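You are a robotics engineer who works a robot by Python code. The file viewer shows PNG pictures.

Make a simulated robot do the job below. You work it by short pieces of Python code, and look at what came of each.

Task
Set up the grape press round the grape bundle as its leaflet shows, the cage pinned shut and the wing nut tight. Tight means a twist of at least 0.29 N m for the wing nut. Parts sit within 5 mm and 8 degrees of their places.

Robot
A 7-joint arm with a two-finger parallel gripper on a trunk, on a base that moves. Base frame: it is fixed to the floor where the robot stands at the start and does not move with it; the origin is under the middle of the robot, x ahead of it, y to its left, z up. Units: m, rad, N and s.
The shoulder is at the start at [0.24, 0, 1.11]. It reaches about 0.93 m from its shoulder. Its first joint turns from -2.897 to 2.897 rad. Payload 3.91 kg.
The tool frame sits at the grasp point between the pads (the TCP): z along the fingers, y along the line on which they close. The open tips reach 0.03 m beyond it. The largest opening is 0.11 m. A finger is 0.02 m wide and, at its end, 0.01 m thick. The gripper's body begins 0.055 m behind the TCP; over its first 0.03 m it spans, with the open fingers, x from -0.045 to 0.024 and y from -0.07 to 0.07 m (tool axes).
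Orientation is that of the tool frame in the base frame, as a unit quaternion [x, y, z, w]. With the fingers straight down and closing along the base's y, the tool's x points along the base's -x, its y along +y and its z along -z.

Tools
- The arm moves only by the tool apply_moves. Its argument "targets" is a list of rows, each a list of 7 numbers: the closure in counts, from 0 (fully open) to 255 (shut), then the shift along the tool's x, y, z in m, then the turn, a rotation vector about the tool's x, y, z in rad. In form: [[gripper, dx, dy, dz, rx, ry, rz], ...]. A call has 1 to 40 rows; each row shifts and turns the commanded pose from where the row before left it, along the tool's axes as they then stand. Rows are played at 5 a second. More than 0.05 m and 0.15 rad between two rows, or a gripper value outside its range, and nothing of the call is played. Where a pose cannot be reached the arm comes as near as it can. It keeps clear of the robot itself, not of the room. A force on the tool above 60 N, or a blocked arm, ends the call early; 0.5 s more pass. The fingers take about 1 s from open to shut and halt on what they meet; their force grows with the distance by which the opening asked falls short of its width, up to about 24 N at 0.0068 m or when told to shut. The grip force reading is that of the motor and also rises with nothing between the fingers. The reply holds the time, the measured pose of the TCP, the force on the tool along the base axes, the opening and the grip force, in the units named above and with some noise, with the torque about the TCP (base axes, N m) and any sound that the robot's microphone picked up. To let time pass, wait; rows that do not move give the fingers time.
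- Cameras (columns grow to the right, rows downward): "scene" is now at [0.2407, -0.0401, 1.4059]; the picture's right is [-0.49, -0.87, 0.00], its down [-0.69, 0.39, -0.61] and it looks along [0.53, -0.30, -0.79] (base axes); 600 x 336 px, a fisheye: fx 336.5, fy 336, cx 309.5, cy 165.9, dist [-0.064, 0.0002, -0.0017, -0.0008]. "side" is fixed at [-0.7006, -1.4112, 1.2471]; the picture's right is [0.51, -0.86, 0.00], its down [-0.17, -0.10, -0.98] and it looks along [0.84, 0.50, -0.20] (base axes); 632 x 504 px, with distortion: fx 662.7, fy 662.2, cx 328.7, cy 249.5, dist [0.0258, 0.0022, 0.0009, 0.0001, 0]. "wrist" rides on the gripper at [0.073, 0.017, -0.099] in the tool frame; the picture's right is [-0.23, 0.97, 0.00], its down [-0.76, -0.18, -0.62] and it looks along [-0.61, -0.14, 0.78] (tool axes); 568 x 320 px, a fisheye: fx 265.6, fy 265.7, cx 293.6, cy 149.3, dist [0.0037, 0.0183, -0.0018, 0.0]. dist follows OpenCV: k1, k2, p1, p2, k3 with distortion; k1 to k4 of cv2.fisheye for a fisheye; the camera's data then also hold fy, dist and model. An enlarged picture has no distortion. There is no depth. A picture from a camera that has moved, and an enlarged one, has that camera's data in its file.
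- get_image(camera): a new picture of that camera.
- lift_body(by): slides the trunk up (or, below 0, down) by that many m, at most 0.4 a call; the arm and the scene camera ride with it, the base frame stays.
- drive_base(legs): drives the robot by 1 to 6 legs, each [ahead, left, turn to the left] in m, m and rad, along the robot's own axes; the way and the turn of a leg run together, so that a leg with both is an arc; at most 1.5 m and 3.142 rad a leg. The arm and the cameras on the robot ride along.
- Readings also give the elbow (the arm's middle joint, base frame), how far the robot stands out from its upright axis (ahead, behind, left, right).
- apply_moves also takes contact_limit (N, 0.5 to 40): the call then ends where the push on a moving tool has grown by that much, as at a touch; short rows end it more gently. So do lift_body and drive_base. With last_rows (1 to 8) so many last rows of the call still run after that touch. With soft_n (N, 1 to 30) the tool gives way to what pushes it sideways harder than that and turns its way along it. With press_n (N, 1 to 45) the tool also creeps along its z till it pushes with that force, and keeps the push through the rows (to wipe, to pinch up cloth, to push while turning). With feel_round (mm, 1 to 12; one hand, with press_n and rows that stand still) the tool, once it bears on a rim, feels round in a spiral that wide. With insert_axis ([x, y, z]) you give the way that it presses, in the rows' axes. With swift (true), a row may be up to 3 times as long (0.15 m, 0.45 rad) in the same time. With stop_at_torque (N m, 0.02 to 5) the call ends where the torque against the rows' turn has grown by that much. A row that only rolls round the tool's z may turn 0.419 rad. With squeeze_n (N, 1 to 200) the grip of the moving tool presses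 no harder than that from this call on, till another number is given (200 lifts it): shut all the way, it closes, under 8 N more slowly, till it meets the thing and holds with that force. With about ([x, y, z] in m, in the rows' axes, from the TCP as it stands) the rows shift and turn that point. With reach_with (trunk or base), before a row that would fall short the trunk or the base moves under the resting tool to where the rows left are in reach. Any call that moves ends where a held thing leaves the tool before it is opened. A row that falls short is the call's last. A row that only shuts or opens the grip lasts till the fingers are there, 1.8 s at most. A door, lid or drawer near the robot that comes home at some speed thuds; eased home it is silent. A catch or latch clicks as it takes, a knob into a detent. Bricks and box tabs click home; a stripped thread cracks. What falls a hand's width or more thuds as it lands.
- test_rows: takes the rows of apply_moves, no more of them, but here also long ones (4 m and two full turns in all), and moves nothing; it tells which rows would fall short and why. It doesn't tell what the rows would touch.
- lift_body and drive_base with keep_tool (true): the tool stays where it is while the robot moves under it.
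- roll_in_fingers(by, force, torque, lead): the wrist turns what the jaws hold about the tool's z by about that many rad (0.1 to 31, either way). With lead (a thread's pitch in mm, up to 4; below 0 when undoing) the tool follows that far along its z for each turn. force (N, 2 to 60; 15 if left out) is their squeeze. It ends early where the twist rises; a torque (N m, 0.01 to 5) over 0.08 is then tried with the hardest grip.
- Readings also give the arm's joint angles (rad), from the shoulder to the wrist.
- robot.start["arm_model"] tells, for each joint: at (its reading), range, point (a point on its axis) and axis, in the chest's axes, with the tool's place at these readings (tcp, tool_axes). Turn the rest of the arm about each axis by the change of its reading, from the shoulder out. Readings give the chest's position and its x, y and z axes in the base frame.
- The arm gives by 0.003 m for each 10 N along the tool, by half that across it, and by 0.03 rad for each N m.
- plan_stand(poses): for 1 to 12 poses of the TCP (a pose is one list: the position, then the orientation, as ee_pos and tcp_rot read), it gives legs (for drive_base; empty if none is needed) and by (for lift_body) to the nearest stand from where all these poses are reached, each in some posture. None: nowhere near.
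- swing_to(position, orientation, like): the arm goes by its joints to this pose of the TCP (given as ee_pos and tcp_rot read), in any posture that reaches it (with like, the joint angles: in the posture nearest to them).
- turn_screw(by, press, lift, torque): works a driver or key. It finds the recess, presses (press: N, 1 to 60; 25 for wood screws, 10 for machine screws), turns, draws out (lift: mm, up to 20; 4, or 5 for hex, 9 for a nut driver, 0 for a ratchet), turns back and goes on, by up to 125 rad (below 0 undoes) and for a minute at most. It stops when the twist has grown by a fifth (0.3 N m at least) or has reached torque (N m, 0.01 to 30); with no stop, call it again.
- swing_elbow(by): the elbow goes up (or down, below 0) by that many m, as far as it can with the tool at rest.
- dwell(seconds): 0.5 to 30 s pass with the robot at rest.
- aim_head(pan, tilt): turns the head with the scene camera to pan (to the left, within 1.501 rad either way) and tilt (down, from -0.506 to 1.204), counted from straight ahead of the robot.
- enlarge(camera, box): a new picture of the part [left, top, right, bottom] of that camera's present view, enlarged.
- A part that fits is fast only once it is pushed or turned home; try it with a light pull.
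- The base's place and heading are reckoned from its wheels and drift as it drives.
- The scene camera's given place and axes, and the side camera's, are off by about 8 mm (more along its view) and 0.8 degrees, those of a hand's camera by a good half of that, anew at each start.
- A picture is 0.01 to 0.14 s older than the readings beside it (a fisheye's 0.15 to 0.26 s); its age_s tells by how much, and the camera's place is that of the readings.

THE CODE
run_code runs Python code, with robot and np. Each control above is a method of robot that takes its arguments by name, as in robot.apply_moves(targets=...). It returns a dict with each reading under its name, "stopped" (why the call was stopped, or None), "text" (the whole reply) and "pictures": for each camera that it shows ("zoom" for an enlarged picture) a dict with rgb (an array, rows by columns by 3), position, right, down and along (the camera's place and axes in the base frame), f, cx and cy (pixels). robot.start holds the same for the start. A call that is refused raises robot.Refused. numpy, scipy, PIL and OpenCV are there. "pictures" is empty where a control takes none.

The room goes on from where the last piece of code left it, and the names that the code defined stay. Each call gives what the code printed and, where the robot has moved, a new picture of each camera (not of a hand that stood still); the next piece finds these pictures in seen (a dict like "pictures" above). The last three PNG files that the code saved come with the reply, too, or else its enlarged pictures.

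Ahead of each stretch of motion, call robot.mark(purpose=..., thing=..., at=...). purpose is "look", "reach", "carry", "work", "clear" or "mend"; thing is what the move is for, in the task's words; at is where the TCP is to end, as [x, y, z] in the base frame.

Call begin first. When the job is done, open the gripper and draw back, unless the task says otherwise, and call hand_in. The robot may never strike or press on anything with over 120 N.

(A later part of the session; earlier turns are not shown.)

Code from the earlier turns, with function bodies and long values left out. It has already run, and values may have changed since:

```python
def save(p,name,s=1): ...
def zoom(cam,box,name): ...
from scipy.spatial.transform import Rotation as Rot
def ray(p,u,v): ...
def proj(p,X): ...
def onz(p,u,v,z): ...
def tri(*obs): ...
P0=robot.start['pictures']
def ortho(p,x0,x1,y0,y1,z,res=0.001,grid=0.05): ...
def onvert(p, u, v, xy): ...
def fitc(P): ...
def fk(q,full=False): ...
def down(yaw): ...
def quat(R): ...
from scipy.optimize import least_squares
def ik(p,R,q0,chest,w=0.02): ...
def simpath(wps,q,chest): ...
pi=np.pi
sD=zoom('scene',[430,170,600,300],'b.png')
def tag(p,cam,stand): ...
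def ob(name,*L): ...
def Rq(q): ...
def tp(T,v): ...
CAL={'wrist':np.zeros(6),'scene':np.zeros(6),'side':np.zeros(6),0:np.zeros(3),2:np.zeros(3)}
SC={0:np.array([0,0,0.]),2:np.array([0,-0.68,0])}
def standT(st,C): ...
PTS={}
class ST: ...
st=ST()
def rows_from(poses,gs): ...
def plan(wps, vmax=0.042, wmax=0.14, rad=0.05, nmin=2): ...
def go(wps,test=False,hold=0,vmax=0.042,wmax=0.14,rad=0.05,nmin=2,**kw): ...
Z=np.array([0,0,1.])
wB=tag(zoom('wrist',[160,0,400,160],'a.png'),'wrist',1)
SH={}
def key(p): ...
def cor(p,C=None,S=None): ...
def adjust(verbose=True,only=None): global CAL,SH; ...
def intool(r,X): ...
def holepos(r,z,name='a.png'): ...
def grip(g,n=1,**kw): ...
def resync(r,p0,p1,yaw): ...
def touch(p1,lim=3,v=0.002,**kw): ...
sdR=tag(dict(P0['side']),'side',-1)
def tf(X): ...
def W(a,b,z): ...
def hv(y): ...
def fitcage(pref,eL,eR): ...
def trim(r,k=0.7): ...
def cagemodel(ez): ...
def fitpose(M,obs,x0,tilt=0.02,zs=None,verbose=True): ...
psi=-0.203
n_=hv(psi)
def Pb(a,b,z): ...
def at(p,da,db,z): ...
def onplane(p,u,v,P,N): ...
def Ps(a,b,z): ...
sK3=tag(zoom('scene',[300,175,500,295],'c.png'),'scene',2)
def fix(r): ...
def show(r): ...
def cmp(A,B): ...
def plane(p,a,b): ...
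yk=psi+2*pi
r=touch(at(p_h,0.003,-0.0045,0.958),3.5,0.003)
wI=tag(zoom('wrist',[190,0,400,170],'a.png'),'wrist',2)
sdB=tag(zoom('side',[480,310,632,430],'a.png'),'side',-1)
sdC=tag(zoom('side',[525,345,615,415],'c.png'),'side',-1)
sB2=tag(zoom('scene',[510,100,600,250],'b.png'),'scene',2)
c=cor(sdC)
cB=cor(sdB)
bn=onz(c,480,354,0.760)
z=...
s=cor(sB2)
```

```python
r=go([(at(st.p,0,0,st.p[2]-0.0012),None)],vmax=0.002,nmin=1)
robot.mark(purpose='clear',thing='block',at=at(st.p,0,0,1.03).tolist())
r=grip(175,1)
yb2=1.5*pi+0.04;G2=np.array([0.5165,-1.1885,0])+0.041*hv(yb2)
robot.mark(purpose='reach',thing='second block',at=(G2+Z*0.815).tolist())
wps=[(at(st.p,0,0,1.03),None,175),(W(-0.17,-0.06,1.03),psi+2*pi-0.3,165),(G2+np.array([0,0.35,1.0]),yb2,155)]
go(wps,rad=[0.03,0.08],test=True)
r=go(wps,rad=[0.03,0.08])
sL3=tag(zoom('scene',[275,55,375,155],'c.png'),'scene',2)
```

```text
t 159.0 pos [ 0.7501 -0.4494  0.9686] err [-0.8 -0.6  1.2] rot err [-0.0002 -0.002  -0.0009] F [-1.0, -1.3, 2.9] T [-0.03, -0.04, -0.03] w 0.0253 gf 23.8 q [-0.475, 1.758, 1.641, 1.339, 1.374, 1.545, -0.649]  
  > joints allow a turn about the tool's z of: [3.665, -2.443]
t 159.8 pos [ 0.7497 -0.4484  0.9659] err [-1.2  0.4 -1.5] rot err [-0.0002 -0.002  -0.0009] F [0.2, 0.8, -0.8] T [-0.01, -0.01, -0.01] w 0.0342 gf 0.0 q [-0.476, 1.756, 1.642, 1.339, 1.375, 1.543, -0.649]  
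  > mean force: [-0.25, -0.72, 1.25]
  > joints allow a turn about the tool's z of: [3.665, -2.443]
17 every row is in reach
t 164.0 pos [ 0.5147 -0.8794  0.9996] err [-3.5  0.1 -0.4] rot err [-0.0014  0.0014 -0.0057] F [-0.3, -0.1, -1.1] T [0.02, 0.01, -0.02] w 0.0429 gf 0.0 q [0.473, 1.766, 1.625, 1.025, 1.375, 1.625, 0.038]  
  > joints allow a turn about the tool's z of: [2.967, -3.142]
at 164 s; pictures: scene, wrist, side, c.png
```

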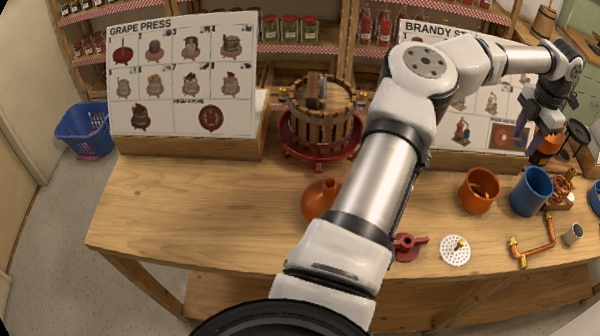

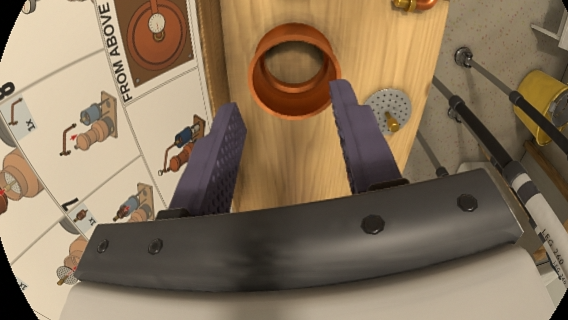

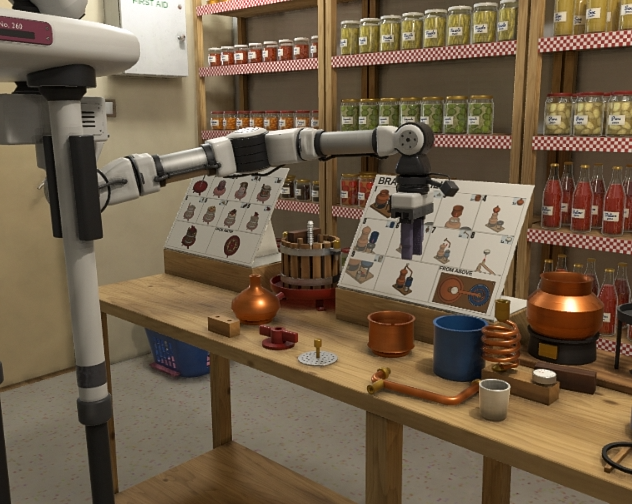

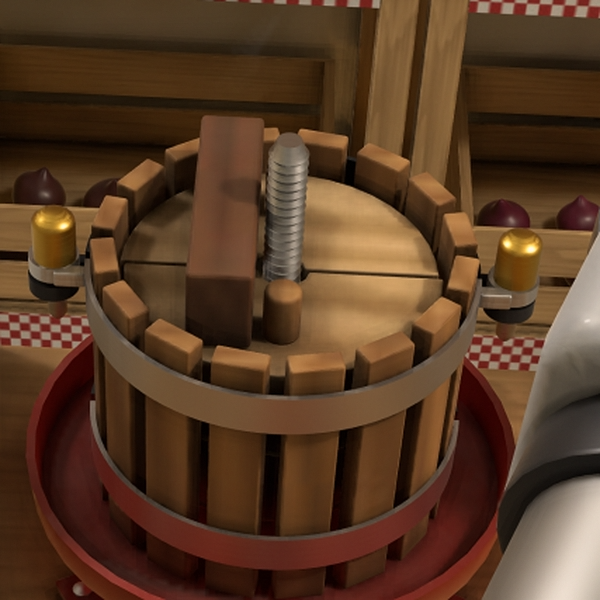

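```python
r=robot.drive_base(legs=[[-0.005,-0.35,0]]);print(r['text'])
wI=tag(zoom('wrist',[170,0,430,190],'a.png'),'wrist',3)
sP=tag(zoom('scene',[95,55,225,185],'b.png'),'scene',3)
sd9=tag(zoom('side',[480,200,632,430],'c.png'),'side',-1)
```

```text
time_s: 167.5
ee_pos: [0.5147, -1.236, 0.9994]
tcp_rot: [0.722, -0.692, 0.0, 0.0]
wrist_force: [0.1, 0.2, -0.7]
wrist_torque: [-0.04, 0.02, -0.02]
gripper_width: 0.0429
grasp_force: 0.1
joint angles: [0.473, 1.766, 1.625, 1.025, 1.375, 1.625, 0.038]
elbow: [0.4508, -0.8795, 1.1782]
trunk travel left (down, up): [-0.625, 0.058]
robot x, y, heading: [-0.0906, -0.6903, 0.004]
stands out: [0.656, 0.34, 0.34, 0.649]
chest position: [0.0522, -0.6905, 1.1094]
chest axes: [[1.0, 0.0059, 0.0], [-0.0059, 1.0, -0.0004], [0.0, 0.0004, 1.0]]
head pan, tilt: [-0.152, 0.881]
at 167 s; pictures: scene, wrist, side, a.png, b.png, c.png
```

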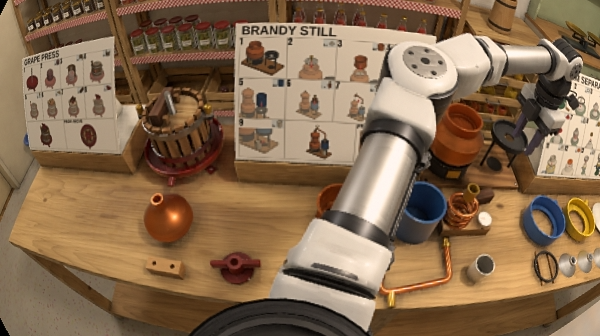

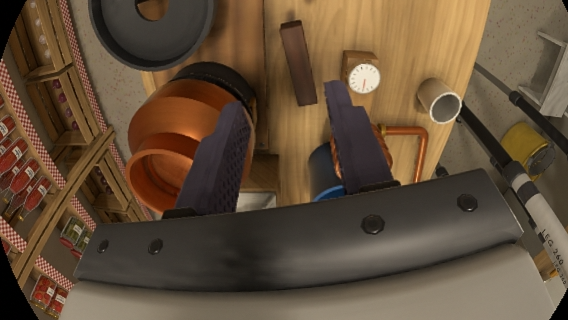

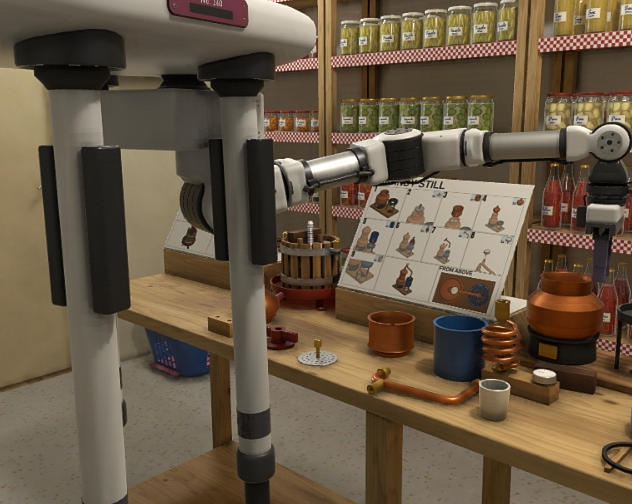

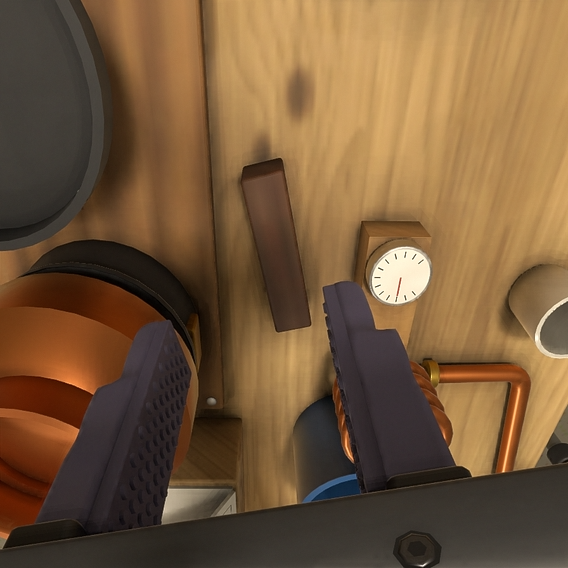

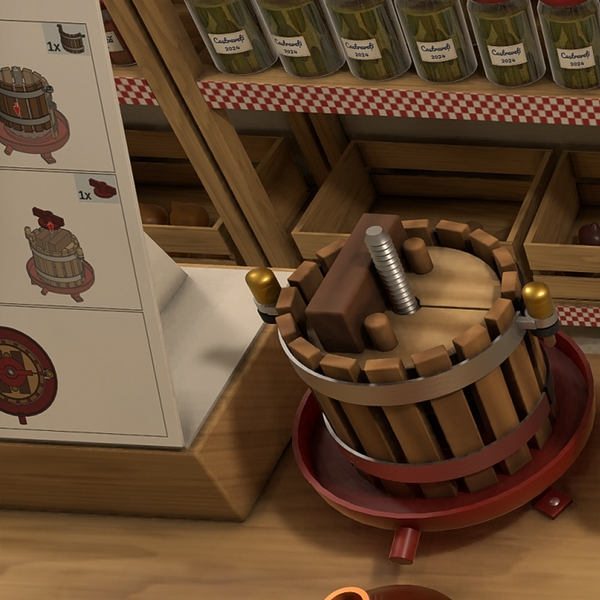

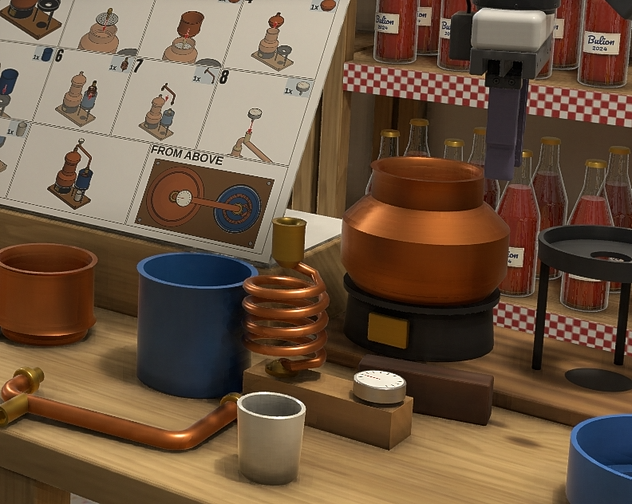

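```python
r3=r
sQ=tag(zoom('scene',[130,180,275,300],'a.png'),'scene',3)
sS=tag(zoom('scene',[400,95,540,290],'b.png'),'scene',3)
wR=tag(zoom('wrist',[60,0,280,220],'c.png'),'wrist',3)
```

```text
at 167 s; pictures: a.png, b.png, c.png
```

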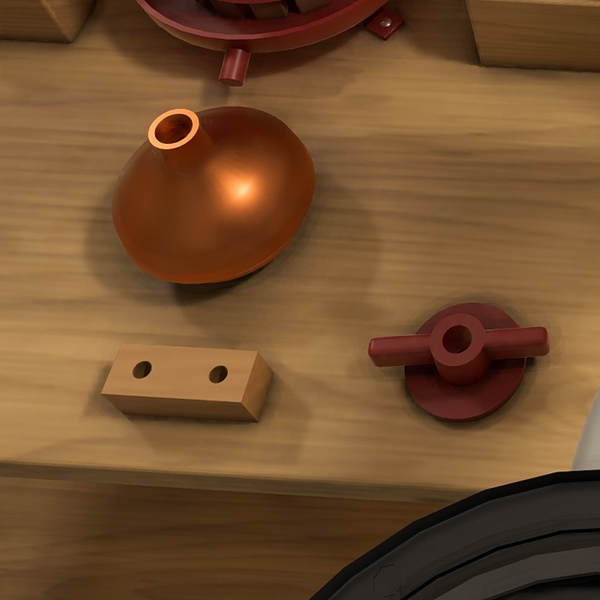

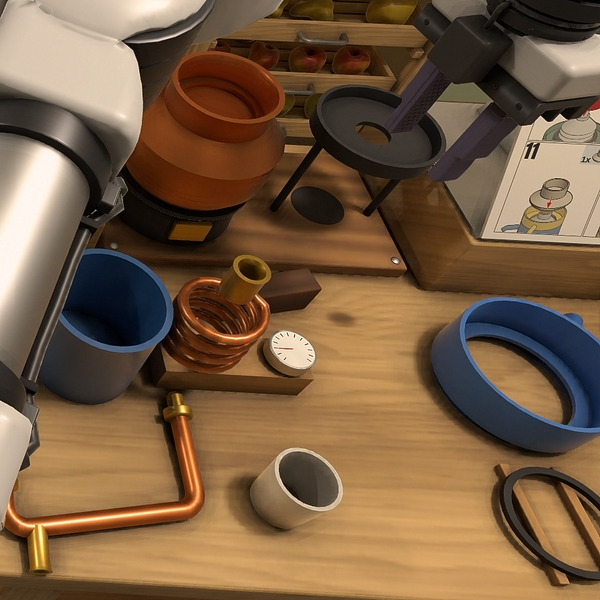

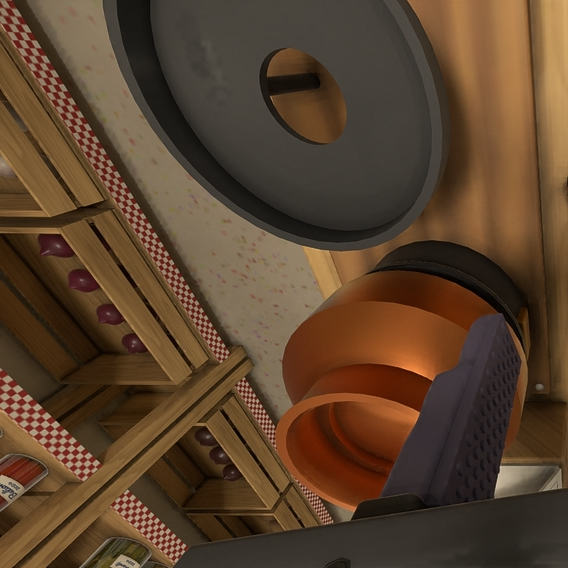

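```python
SC[3]=np.array([-0.09,-0.69,0])
known=[(sP,373,231,'sptop'),(sP,401,559,'spout'),(sP,556,501,'boltR'),(sQ,174,129,'dome'),(sQ,457,339,'nut'),(sQ,240,402,'h1'),(sQ,258,420,'h2'),(sQ,127,414,'h3'),(sQ,101,393,'h4')]
shared={'thermo':[(sS,292,349),(wI,401,275),(sdC,137,203),(sB2,320,368)],'funnel':[(sS,252,269),(sd9,289,221),(sB2,333,276)],'cup':[(sS,308,479),(sd9,271,405),(sB2,388,495)],
 'NR':[(wI,284,170),(sdC,487,224),(sS,322,287)],'FR':[(wI,241,180),(sdC,504,192),(sS,307,267)],'FL':[(wI,276,333),(sdC,92,123)],'NL':[(wI,311,326),(sdC,68,152)],
 'pot':[(sS,226,85),(sd9,428,168),(sB2,239,93)],'ringhole':[(sS,373,133),(wR,303,98)]}
nms=list(shared);CAL[3]=np.zeros(3)
X0=np.concatenate([tri(*[(cor(p),u,v) for p,u,v in shared[n]])[0] for n in nms])
def f3(x,det=False):
    C=dict(CAL);C[3]=x[:3];S=dict(SH);S[key(sP)]=x[3:9];S[key(wI)]=x[9:15];sg=np.array([.0005]*3+[.0018]*3)
    res=[x[3:9]/sg,x[9:15]/sg];D=[]
    for p,u,v,n in known:
        q=cor(p,C,S);d=np.linalg.norm(PTS[n]-q['position']);e=(proj(q,PTS[n])[0]-[u,v])*d/q['f'];res.append(e/0.0008);D.append((n,round(np.linalg.norm(e)*1000,1)))
    for i,n in enumerate(nms):
        X=x[15+3*i:18+3*i]
        for p,u,v in shared[n]:
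            q=cor(p,C,S);d=np.linalg.norm(X-q['position']);e=(proj(q,X)[0]-[u,v])*d/q['f'];res.append(e/(0.0015 if p['cam']=='side' else 0.001));D.append((n,round(np.linalg.norm(e)*1000,1)))
    return D if det else np.concatenate(res)
s=least_squares(f3,np.r_[np.zeros(15),X0],loss='soft_l1',x_scale=0.003);print(s.x[:15]);print([(a,float(b)) for a,b in f3(s.x,True)])
CAL[3]=s.x[:3];SH[key(sP)]=s.x[3:9];SH[key(wI)]=s.x[9:15]
Q3={n:s.x[15+3*i:18+3*i] for i,n in enumerate(nms)}
for n in nms: print(n,Q3[n])
st.stand=3;fix(r3);print(r3['ee_pos'],Rot.from_matrix(Rq(r3['tcp_rot'])@down(yb2).T).as_rotvec())
c=cor(wR)
for z in(0.89,0.90):print('belly',z,fitc([onz(c,u,v,z) for u,v in[(283,370),(300,330),(345,303),(410,305),(465,330),(520,420)]]))
for z in(0.89,0.90,0.91):print('ring',z,fitc([onz(c,u,v,z) for u,v in[(103,0),(125,80),(190,170),(270,235),(345,250),(410,225),(443,150),(428,60),(390,0)]]))
print(onvert(cor(sd9),538,237,Q3['ringhole'][:2]),onvert(cor(sd9),342,222,Q3['pot'][:2]),onvert(cor(sd9),509,232,Q3['pot'][:2]))
```

```text
[ 0.0004  0.0011 -0.006  -0.     -0.0001 -0.0006  0.0007 -0.0007  0.0018 -0.0002 -0.0001  0.0001  0.     -0.001  -0.    ]
[('sptop', 0.4), ('spout', 1.2), ('boltR', 1.9), ('dome', 0.4), ('nut', 0.7), ('h1', 1.0), ('h2', 0.8), ('h3', 1.6), ('h4', 0.9), ('thermo', 0.8), ('thermo', 0.3), ('thermo', 2.3), ('thermo', 1.2), ('funnel', 0.1), ('funnel', 0.2), ('funnel', 0.1), ('cup', 0.6), ('cup', 0.7), ('cup', 0.3), ('NR', 0.8), ('NR', 0.3), ('NR', 0.8), ('FR', 0.3), ('FR', 0.6), ('FR', 0.3), ('FL', 0.4), ('FL', 0.9), ('NL', 0.2), ('NL', 0.3), ('pot', 2.1), ('pot', 1.4), ('pot', 2.1), ('ringhole', 1.0), ('ringhole', 0.7)]
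thermo [ 0.4348 -1.1692  0.8074]
funnel [ 0.4522 -1.0858  0.923 ]
cup [ 0.3232 -1.1154  0.8162]
NR [ 0.498  -1.2414  0.7973]
FR [ 0.523  -1.2408  0.7964]
FL [ 0.5209 -1.1377  0.7964]
NL [ 0.4956 -1.1382  0.7965]
pot [ 0.64   -1.1543  0.9363]
ringhole [ 0.6106 -1.3129  0.8854]
[0.5118676516029854, -1.2385140758033628, 0.9994] [ 0.      0.     -0.0035]
belly 0.89 (array([ 0.6399, -1.158 ]), np.float64(0.0702), array([ 0.0005, -0.001 ,  0.0004,  0.0005, -0.0004,  0.    ]))
belly 0.9 (array([ 0.6328, -1.1652]), np.float64(0.0668), array([ 0.0005, -0.001 ,  0.0004,  0.0005, -0.0004,  0.    ]))
ring 0.89 (array([ 0.6155, -1.3121]), np.float64(0.0593), array([ 0.0006,  0.0005, -0.0015,  0.001 , -0.0006, -0.0002,  0.0008,  0.0009, -0.0015]))
ring 0.9 (array([ 0.6097, -1.3118]), np.float64(0.0564), array([ 0.0005,  0.0005, -0.0014,  0.0009, -0.0005, -0.0002,  0.0007,  0.0008, -0.0015]))
ring 0.91 (array([ 0.6038, -1.3115]), np.float64(0.0535), array([ 0.0005,  0.0005, -0.0013,  0.0009, -0.0005, -0.0001,  0.0007,  0.0008, -0.0014]))
(np.float64(0.8967), -0.0576) (np.float64(0.8809), -0.0701) (np.float64(0.8853), 0.0724)
at 167 s; pictures: none, as the robot has not moved
```

```python
st.p=np.array(r3['ee_pos']);st.R=Rq(r3['tcp_rot']);st.yaw=yb2-0.0035
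yb2=1.5*pi+0.022;G2=np.array([0.5094,-1.1895,0])+0.040*hv(yb2)
r=go([(G2+Z*0.95,yb2,155),(G2+Z*0.862,yb2,155)],vmax=0.03,hold=1);rI=r
wI=tag(zoom('wrist',[220,20,380,190],'a.png'),'wrist',3)
sd9=tag(zoom('side',[525,300,632,400],'c.png'),'side',-1)
```

```text
t 169.2 pos [ 0.5111 -1.2297  0.8604] err [ 0.8 -0.2 -1.6] rot err [-0.0014  0.0014 -0.0053] F [-0.1, 0.4, 0.3] T [0.04, -0.03, 0.02] w 0.0429 gf 0.2 q [0.436, 1.59, 1.731, 1.112, 1.482, 1.436, 0.014]  
  > joints allow a turn about the tool's z of: [2.967, -2.967]
at 169 s; pictures: scene, wrist, side, a.png, c.png
```

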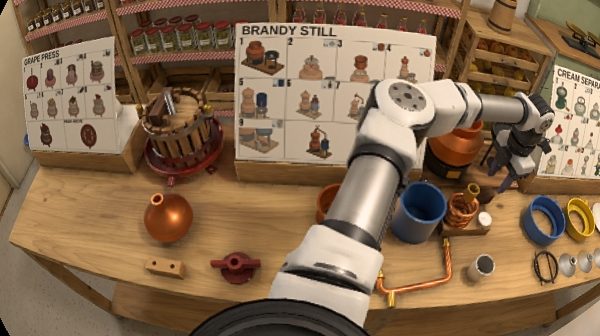

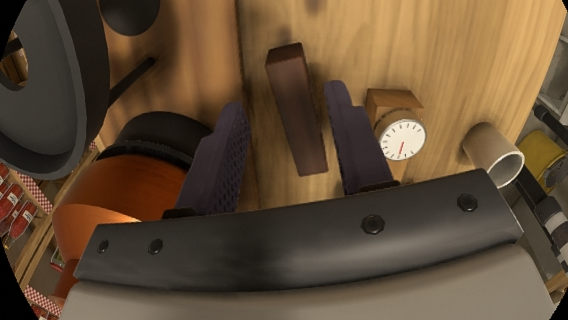

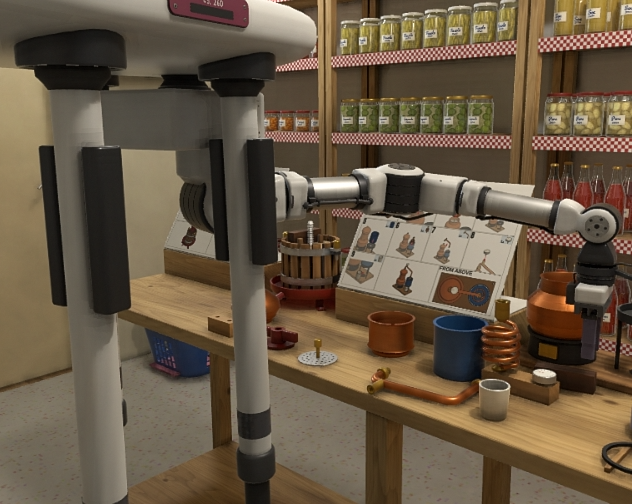

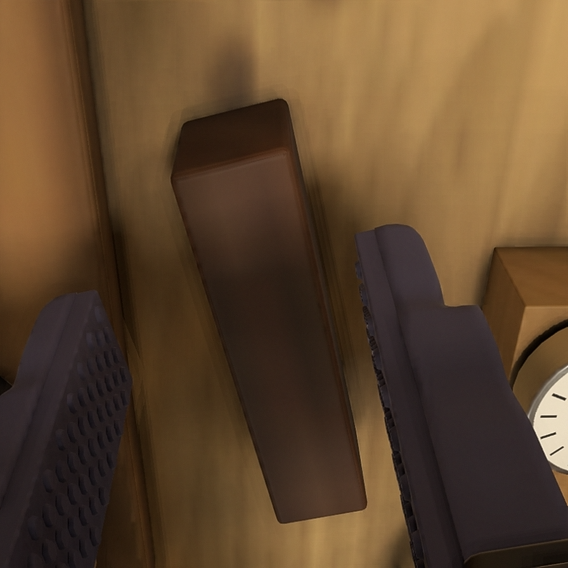

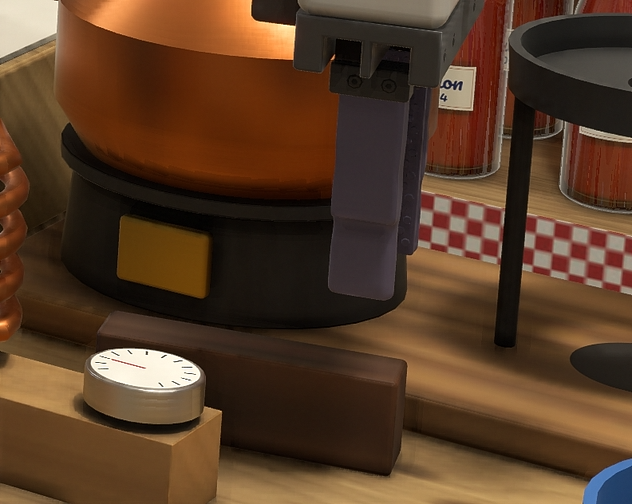

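```python
c=cor(wI);c3=cor(sd9)
for z in(0.794,0.796):
    P=[onz(c,u,v,z) for u,v in[(171,179),(292,150),(277,524),(367,509)]];print(z,P,np.linalg.norm((P[0]+P[1]-P[2]-P[3])/2),np.linalg.norm(P[0]-P[1]))
print(tri((c,292,150),(c3,398,383)),tri((c,289,98),(c3,392,474)))
print('tip',onvert(c3,360,297,[0.5111-0.031,-1.2303]),'block top',onvert(c3,365,379,[0.4975,-1.2303]))
```

```text
0.794 [array([ 0.5224, -1.2407,  0.794 ]), array([ 0.4972, -1.2413,  0.794 ]), array([ 0.5206, -1.1392,  0.794 ]), array([ 0.4951, -1.1396,  0.794 ])] 0.1016291178898978 0.025240540394923686
0.796 [array([ 0.5221, -1.2414,  0.796 ]), array([ 0.4972, -1.242 ,  0.796 ]), array([ 0.5202, -1.1411,  0.796 ]), array([ 0.495 , -1.1415,  0.796 ])] 0.10036570382628465 0.024926759715033383
(array([ 0.4971, -1.2424,  0.7974]), [0.0, 0.0]) (array([ 0.4966, -1.2427,  0.7637]), [0.0002, 0.0002])
tip (np.float64(0.8324), 0.0) block top (np.float64(0.7964), 0.0011)
at 169 s; pictures: none, as the robot has not moved
```

```python
trim(rI,0.6)
G2=np.array([0.5088,-1.190,0])+0.040*hv(yb2)
r=go([(G2+Z*0.8145,yb2,165)],vmax=0.018)
r=grip(255,2);zg=r['ee_pos'][2]
robot.mark(purpose='carry',thing='second block',at=W(0.040,-0.0237,0.969).tolist())
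r=go([(G2+Z*0.90,None),(G2+np.array([-0.01,0,0.99]),None)],vmax=0.03,rad=0.03)
wI=tag(zoom('wrist',[220,20,380,220],'a.png'),'wrist',3)
sd9=tag(zoom('side',[525,230,632,330],'c.png'),'side',-1)
```

```text
t 170.6 pos [ 0.5096 -1.2294  0.8145] err [-0.1  0.6  0. ] rot err [ 0.      0.     -0.0053] F [0.5, -0.1, 0.4] T [0.01, 0.0, -0.02] w 0.04 gf 0.0 q [0.449, 1.527, 1.768, 1.087, 1.517, 1.377, 0.017]  
  > joints allow a turn about the tool's z of: [2.967, -2.967]
t 171.8 pos [ 0.5095 -1.2295  0.8143] err [-0.2  0.5 -0.2] rot err [ 0.      0.     -0.0053] F [-0.1, -1.3, 1.1] T [0.0, 0.01, 0.02] w 0.0253 gf 24.4 q [0.45, 1.527, 1.768, 1.087, 1.517, 1.377, 0.017]  
  > mean force: [-0.49, 0.23, 0.0]
  > joints allow a turn about the tool's z of: [2.967, -2.967]
t 173.8 pos [ 0.4982 -1.23    0.993 ] err [-1.5 -0.   3. ] rot err [-0.0014 -0.0014 -0.0082] F [0.4, 0.3, -0.6] T [-0.02, -0.02, 0.01] w 0.0253 gf 24.1 q [0.431, 1.766, 1.625, 1.127, 1.372, 1.606, -0.003]  
  > joints allow a turn about the tool's z of: [2.967, -2.967]
at 174 s; pictures: scene, wrist, side, a.png, c.png
```

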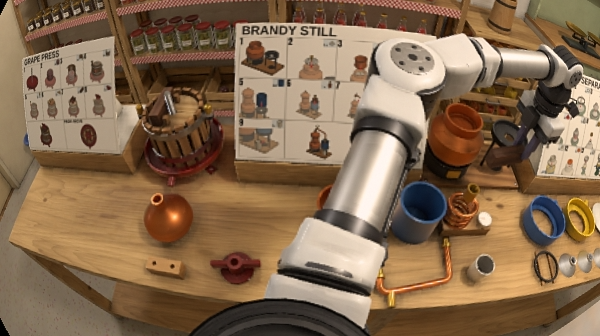

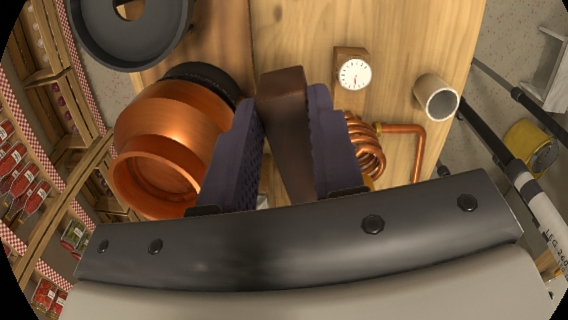

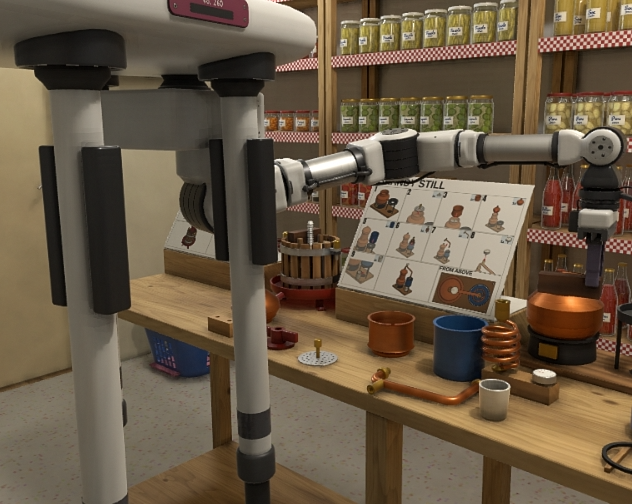

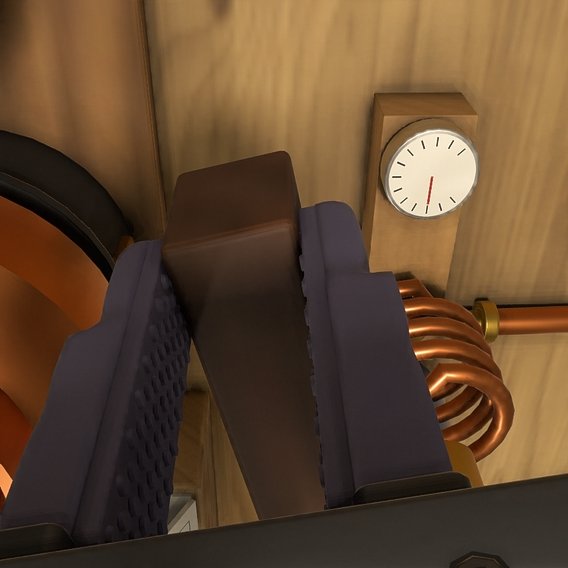

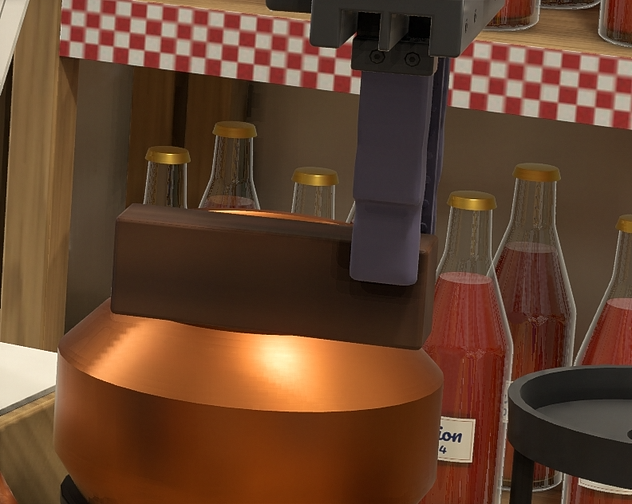

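```python
trim(r,0.5)
wps=[(W(-0.17,-0.62,1.03),yb2+0.25),(W(-0.17,-0.05,1.03),yk),(W(-0.08,-0.029,1.03),None),(W(0.040,-0.029,1.03),None),(W(0.040,-0.029,1.003),None)]
go(wps,rad=[0.08,0.07,0.04,0.012],test=True)
r=go(wps,rad=[0.08,0.07,0.04,0.012],vmax=0.04,hold=1);rI=r
wI=tag(zoom('wrist',[190,10,400,210],'a.png'),'wrist',3)
sd9=tag(zoom('side',[275,195,365,275],'b.png'),'side',-1)
sL2=tag(zoom('scene',[125,55,225,155],'c.png'),'scene',3)
```

```text
26 every row is in reach
t 179.6 pos [ 0.7995 -0.5142  1.0007] err [-0.3 -0.7 -2.3] rot err [-0.0022 -0.0018 -0.0013] F [0.4, 0.8, -0.9] T [0.02, -0.01, -0.01] w 0.0253 gf 24.3 q [-0.728, 1.733, 1.576, 0.913, 1.436, 1.665, 0.012]  
  > joints allow a turn about the tool's z of: [2.967, -2.967]
at 180 s; pictures: scene, wrist, side, a.png, b.png, c.png
```

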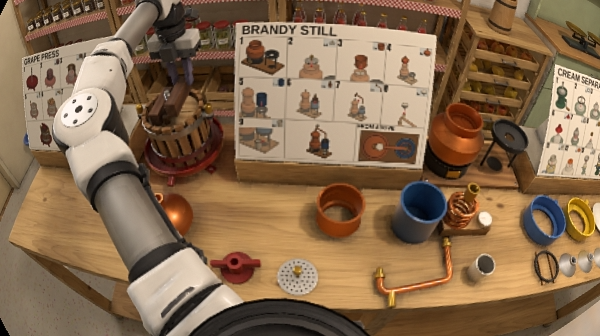

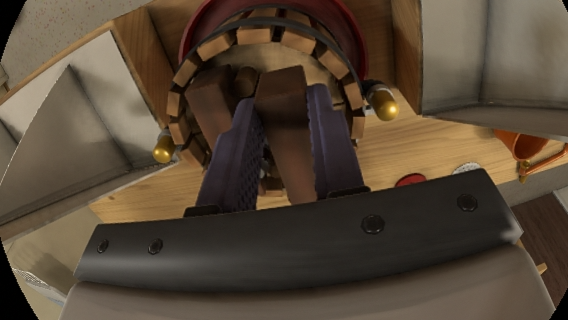

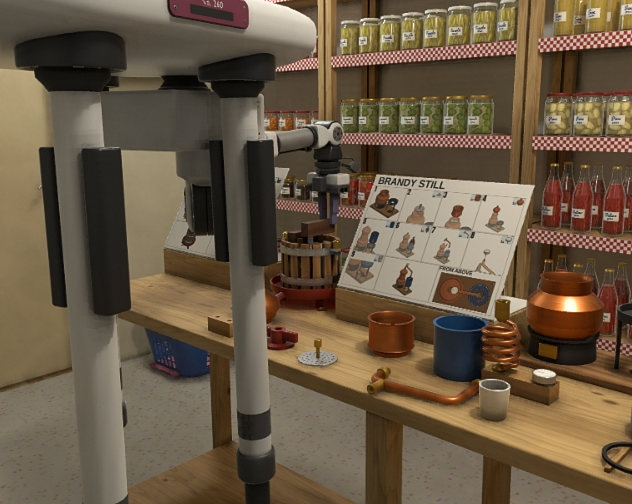

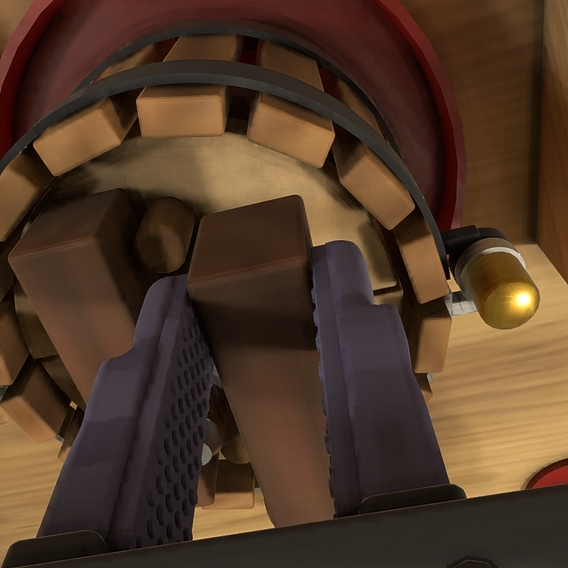

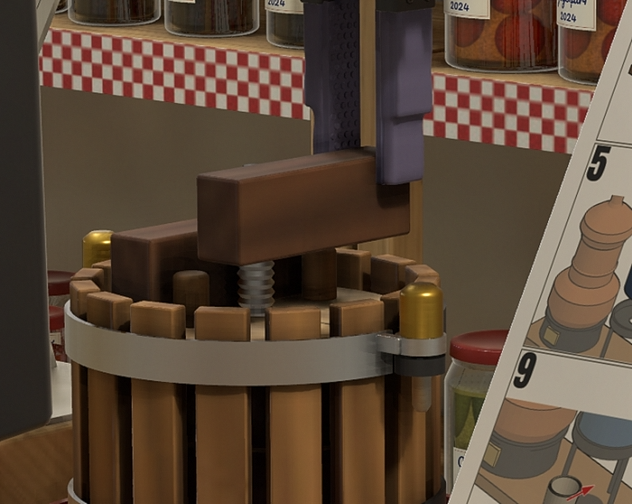

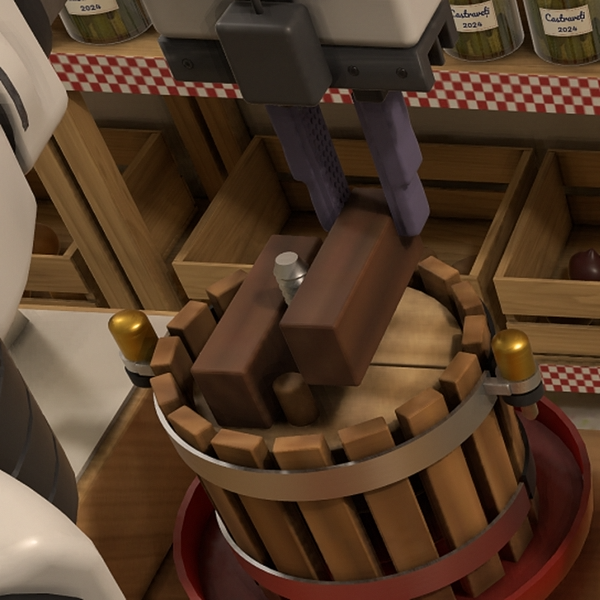

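```python
c=cor(wI);c2=cor(sL2);c3=cor(sd9)
def T(nm,*o): X,e=tri(*o);print(nm,tf(X),e);return tf(X)
T('spindle',(c2,286,258),(c3,255,166))
T('front knob',(c2,289,382),(c3,191,274))
T('pinR',(c2,510,338),(c3,422,286),(c,517,303));
T('b2 near left top',(c2,279,320),(c3,197,175));T('b2 near right top',(c2,335,327),(c3,236,179))
T('b2 near right bottom',(c2,360,387),(c3,238,266))
T('b1 near left top',(c2,191,369),(c3,111,235));T('b1 near right top',(c2,243,376),(c3,148,239))
z=r['ee_pos'][2]-0.0203
print('b2 far',[tf(onz(c,u,v,z)) for u,v in[(187,282),(309,254),(274,527)]])
print('b1 far',[tf(onz(c,u,v,0.9475)) for u,v in[(8,256),(98,237)]],'knob',tf(onz(c,162,247,0.9357)))
```

```text
spindle [-0.0009 -0.0013  0.9771] [0.0004, 0.0004]
front knob [-0.0407 -0.0028  0.9366] [0.0005, 0.0005]
pinR [ 0.0001 -0.0961  0.9363] [0.0007, 0.0018, 0.0016]
b2 near left top [-0.0495 -0.0163  0.9808] [0.001, 0.001]
b2 near right top [-0.0544 -0.0435  0.9826] [0.001, 0.001]
b2 near right bottom [-0.0531 -0.0429  0.9468] [0.001, 0.001]
b1 near left top [-0.0499  0.0348  0.9499] [0.0007, 0.0007]
b1 near right top [-0.0548  0.008   0.9519] [0.0005, 0.0005]
b2 far [array([ 0.0519, -0.0171,  0.9804]), array([ 0.0522, -0.0428,  0.9804]), array([-0.0282, -0.0163,  0.9804])]
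b1 far [array([0.0537, 0.0346, 0.9475]), array([0.0532, 0.0099, 0.9475])] knob [ 0.0421 -0.0013  0.9357]
at 180 s; pictures: none, as the robot has not moved
```

```python
p_h=st.p.copy()
r=go([(at(p_h,0,0.0045,p_h[2]-0.012),None),(at(p_h,0,0.0045,0.982),None)],vmax=0.01,rad=0.003)
r=touch(at(p_h,0,0.0045,0.96),3.5,0.003)
wI=tag(zoom('wrist',[190,10,400,210],'a.png'),'wrist',3)
sd9=tag(zoom('side',[275,195,365,275],'b.png'),'side',-1)
sL2=tag(zoom('scene',[125,55,225,155],'c.png'),'scene',3)
```

```text
t 180.9 pos [ 0.8027 -0.5096  0.9793] err [ 2.  -0.6 -2.7] rot err [-0.002   0.0002 -0.0033] F [1.0, -0.6, -1.7] T [-0.02, -0.03, -0.01] w 0.0253 gf 23.9 q [-0.726, 1.705, 1.592, 0.902, 1.45, 1.637, 0.024]  
  > joints allow a turn about the tool's z of: [2.967, -2.967]
t 182.8 pos [ 0.8022 -0.511   0.9707] err [ 1.5 -2.  10.7] rot err [-0.002   0.0002 -0.0033] F [0.4, 0.1, 0.3] T [0.03, 0.03, -0.03] w 0.0253 gf 23.3 q [-0.73, 1.693, 1.599, 0.911, 1.456, 1.623, 0.019] STOP stopped in row 7: the force on the tool changed by as much as was asked; the commanded pose now lies on the row's line, as far along as the tool got
  > joints allow a turn about the tool's z of: [2.967, -2.967]
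  > stopped in row 7: the force on the tool changed by as much as was asked; the commanded pose now lies on the row's line, as far along as the tool got
at 183 s; pictures: scene, wrist, side, a.png, b.png, c.png
```

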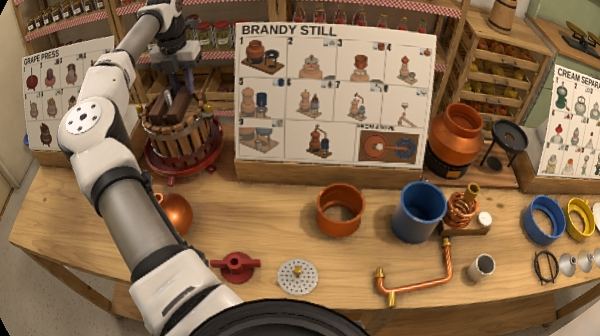

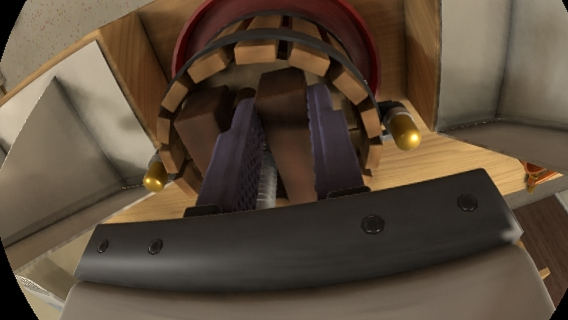

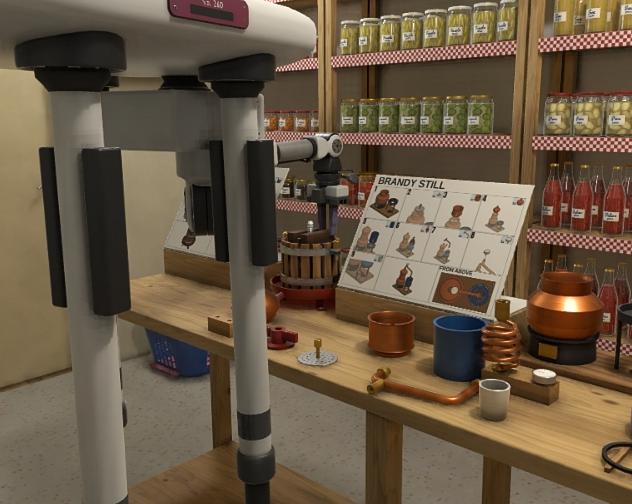

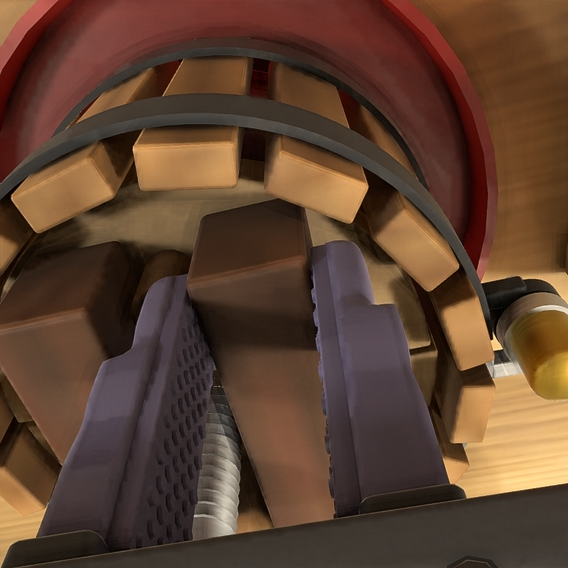

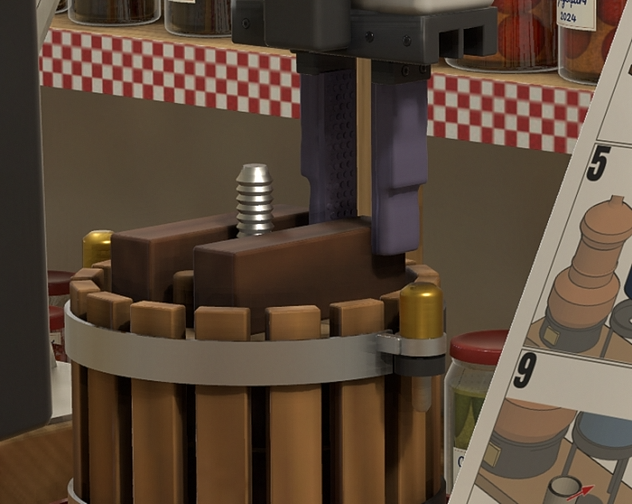

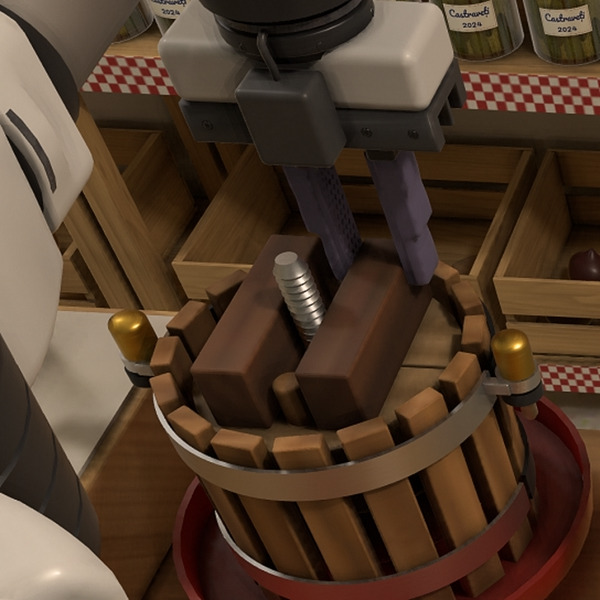

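```python
c=cor(wI);c2=cor(sL2);c3=cor(sd9)
T('b2 near left top',(c2,296,372),(c3,193,248));T('b2 near right top',(c2,350,380),(c3,232,252))
z=r['ee_pos'][2]-0.0203-0.002
print('b2 far',[tf(onz(c,u,v,z)) for u,v in[(187,282),(309,254),(274,527)]],'b1',tf(onz(c,85,312,z)))
q=cor(sQ);A,Bq=onz(q,371,345,0.7955),onz(q,546,334,0.7955);print(A,Bq,np.linalg.norm(A-Bq),(A+Bq)/2);hw=np.arctan2(*(A-Bq)[[1,0]]);print(hw)
Nn=np.r_[PTS['nut'][:2],0];yn=hw+2*pi
r=go([(at(st.p,0,0,st.p[2]-0.0012),None)],vmax=0.002,nmin=1)
robot.mark(purpose='clear',thing='second block',at=at(st.p,0,0,1.03).tolist())
r=grip(177,1)
robot.mark(purpose='reach',thing='wing nut',at=(Nn+Z*0.803).tolist())
wps=[(at(st.p,0,0,1.032),None,177),(W(-0.13,-0.07,1.03),yk+0.6,150),(Nn+0.015*n_+Z*0.92,yn,135),(Nn+Z*0.85,yn,135)]
go(wps,rad=[0.03,0.08,0.05],test=True)
```

```text
b2 near left top [-0.0489 -0.0131  0.9501] [0.0011, 0.0011]
b2 near right top [-0.0546 -0.0408  0.9524] [0.0008, 0.0008]
b2 far [array([ 0.0546, -0.0128,  0.9484]), array([ 0.055 , -0.0387,  0.9484]), array([-0.026 , -0.0122,  0.9484])] b1 [0.0528 0.0107 0.9484]
[ 0.4355 -0.5564  0.7955] [ 0.4277 -0.6572  0.7955] 0.10104974158140163 [ 0.4316 -0.6068  0.7955]
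1.494284652278839
t 183.3 pos [ 0.8022 -0.511   0.9707] err [ 1.5 -2.   1.2] rot err [ 0.      0.     -0.0013] F [1.2, -0.1, 1.8] T [0.02, 0.06, 0.01] w 0.0253 gf 24.0 q [-0.728, 1.693, 1.599, 0.911, 1.457, 1.623, 0.019]  
  > joints allow a turn about the tool's z of: [2.967, -2.967]
t 184.1 pos [ 0.8029 -0.5106  0.9675] err [ 2.2 -1.6 -2. ] rot err [ 0.      0.     -0.0013] F [-0.8, -0.2, -0.5] T [0.03, 0.0, 0.01] w 0.0333 gf 0.1 q [-0.73, 1.691, 1.599, 0.913, 1.457, 1.623, 0.019]  
  > mean force: [0.3, -0.09, 1.16]
  > joints allow a turn about the tool's z of: [2.967, -2.967]
17 every row is in reach
at 184 s; pictures: scene, wrist, side
```

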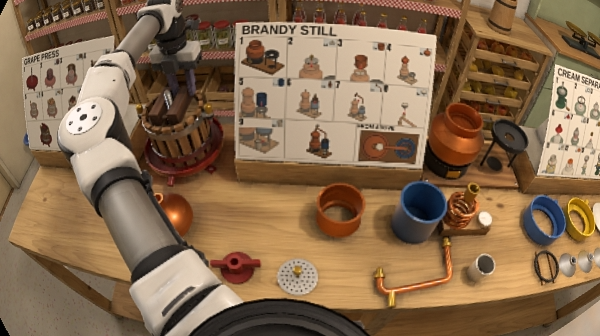

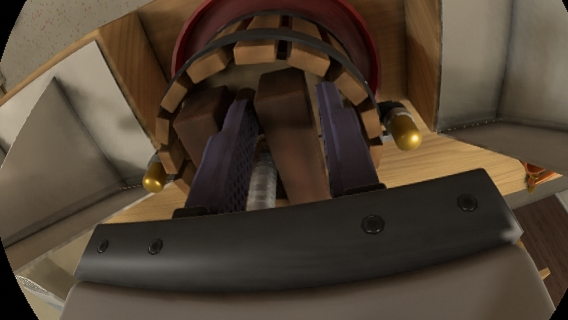

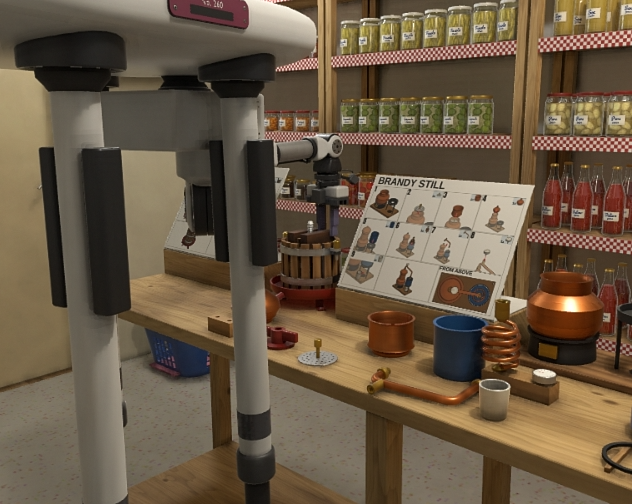

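```python
trim(r,0.6)
wps[0]=(at(st.p,0,0,1.032),None,177)
r=go(wps,rad=[0.03,0.08,0.05],hold=1);rI=r
wI=tag(zoom('wrist',[200,0,380,170],'a.png'),'wrist',3)
sd9=tag(zoom('side',[275,195,365,275],'b.png'),'side',-1)
sL2=tag(zoom('scene',[125,55,225,155],'c.png'),'scene',3)
```

```text
t 188.0 pos [ 0.4323 -0.6058  0.849 ] err [ 0.1  0.1 -1. ] rot err [ 0.0027 -0.0029 -0.0044] F [-0.1, -0.2, 0.7] T [-0.02, 0.04, 0.02] w 0.0514 gf 0.1 q [-1.485, 1.778, 1.838, 2.492, 1.658, 1.244, -2.484]  
  > joints allow a turn about the tool's z of: [5.411, -0.524]
at 188 s; pictures: scene, wrist, side, a.png, b.png, c.png
```

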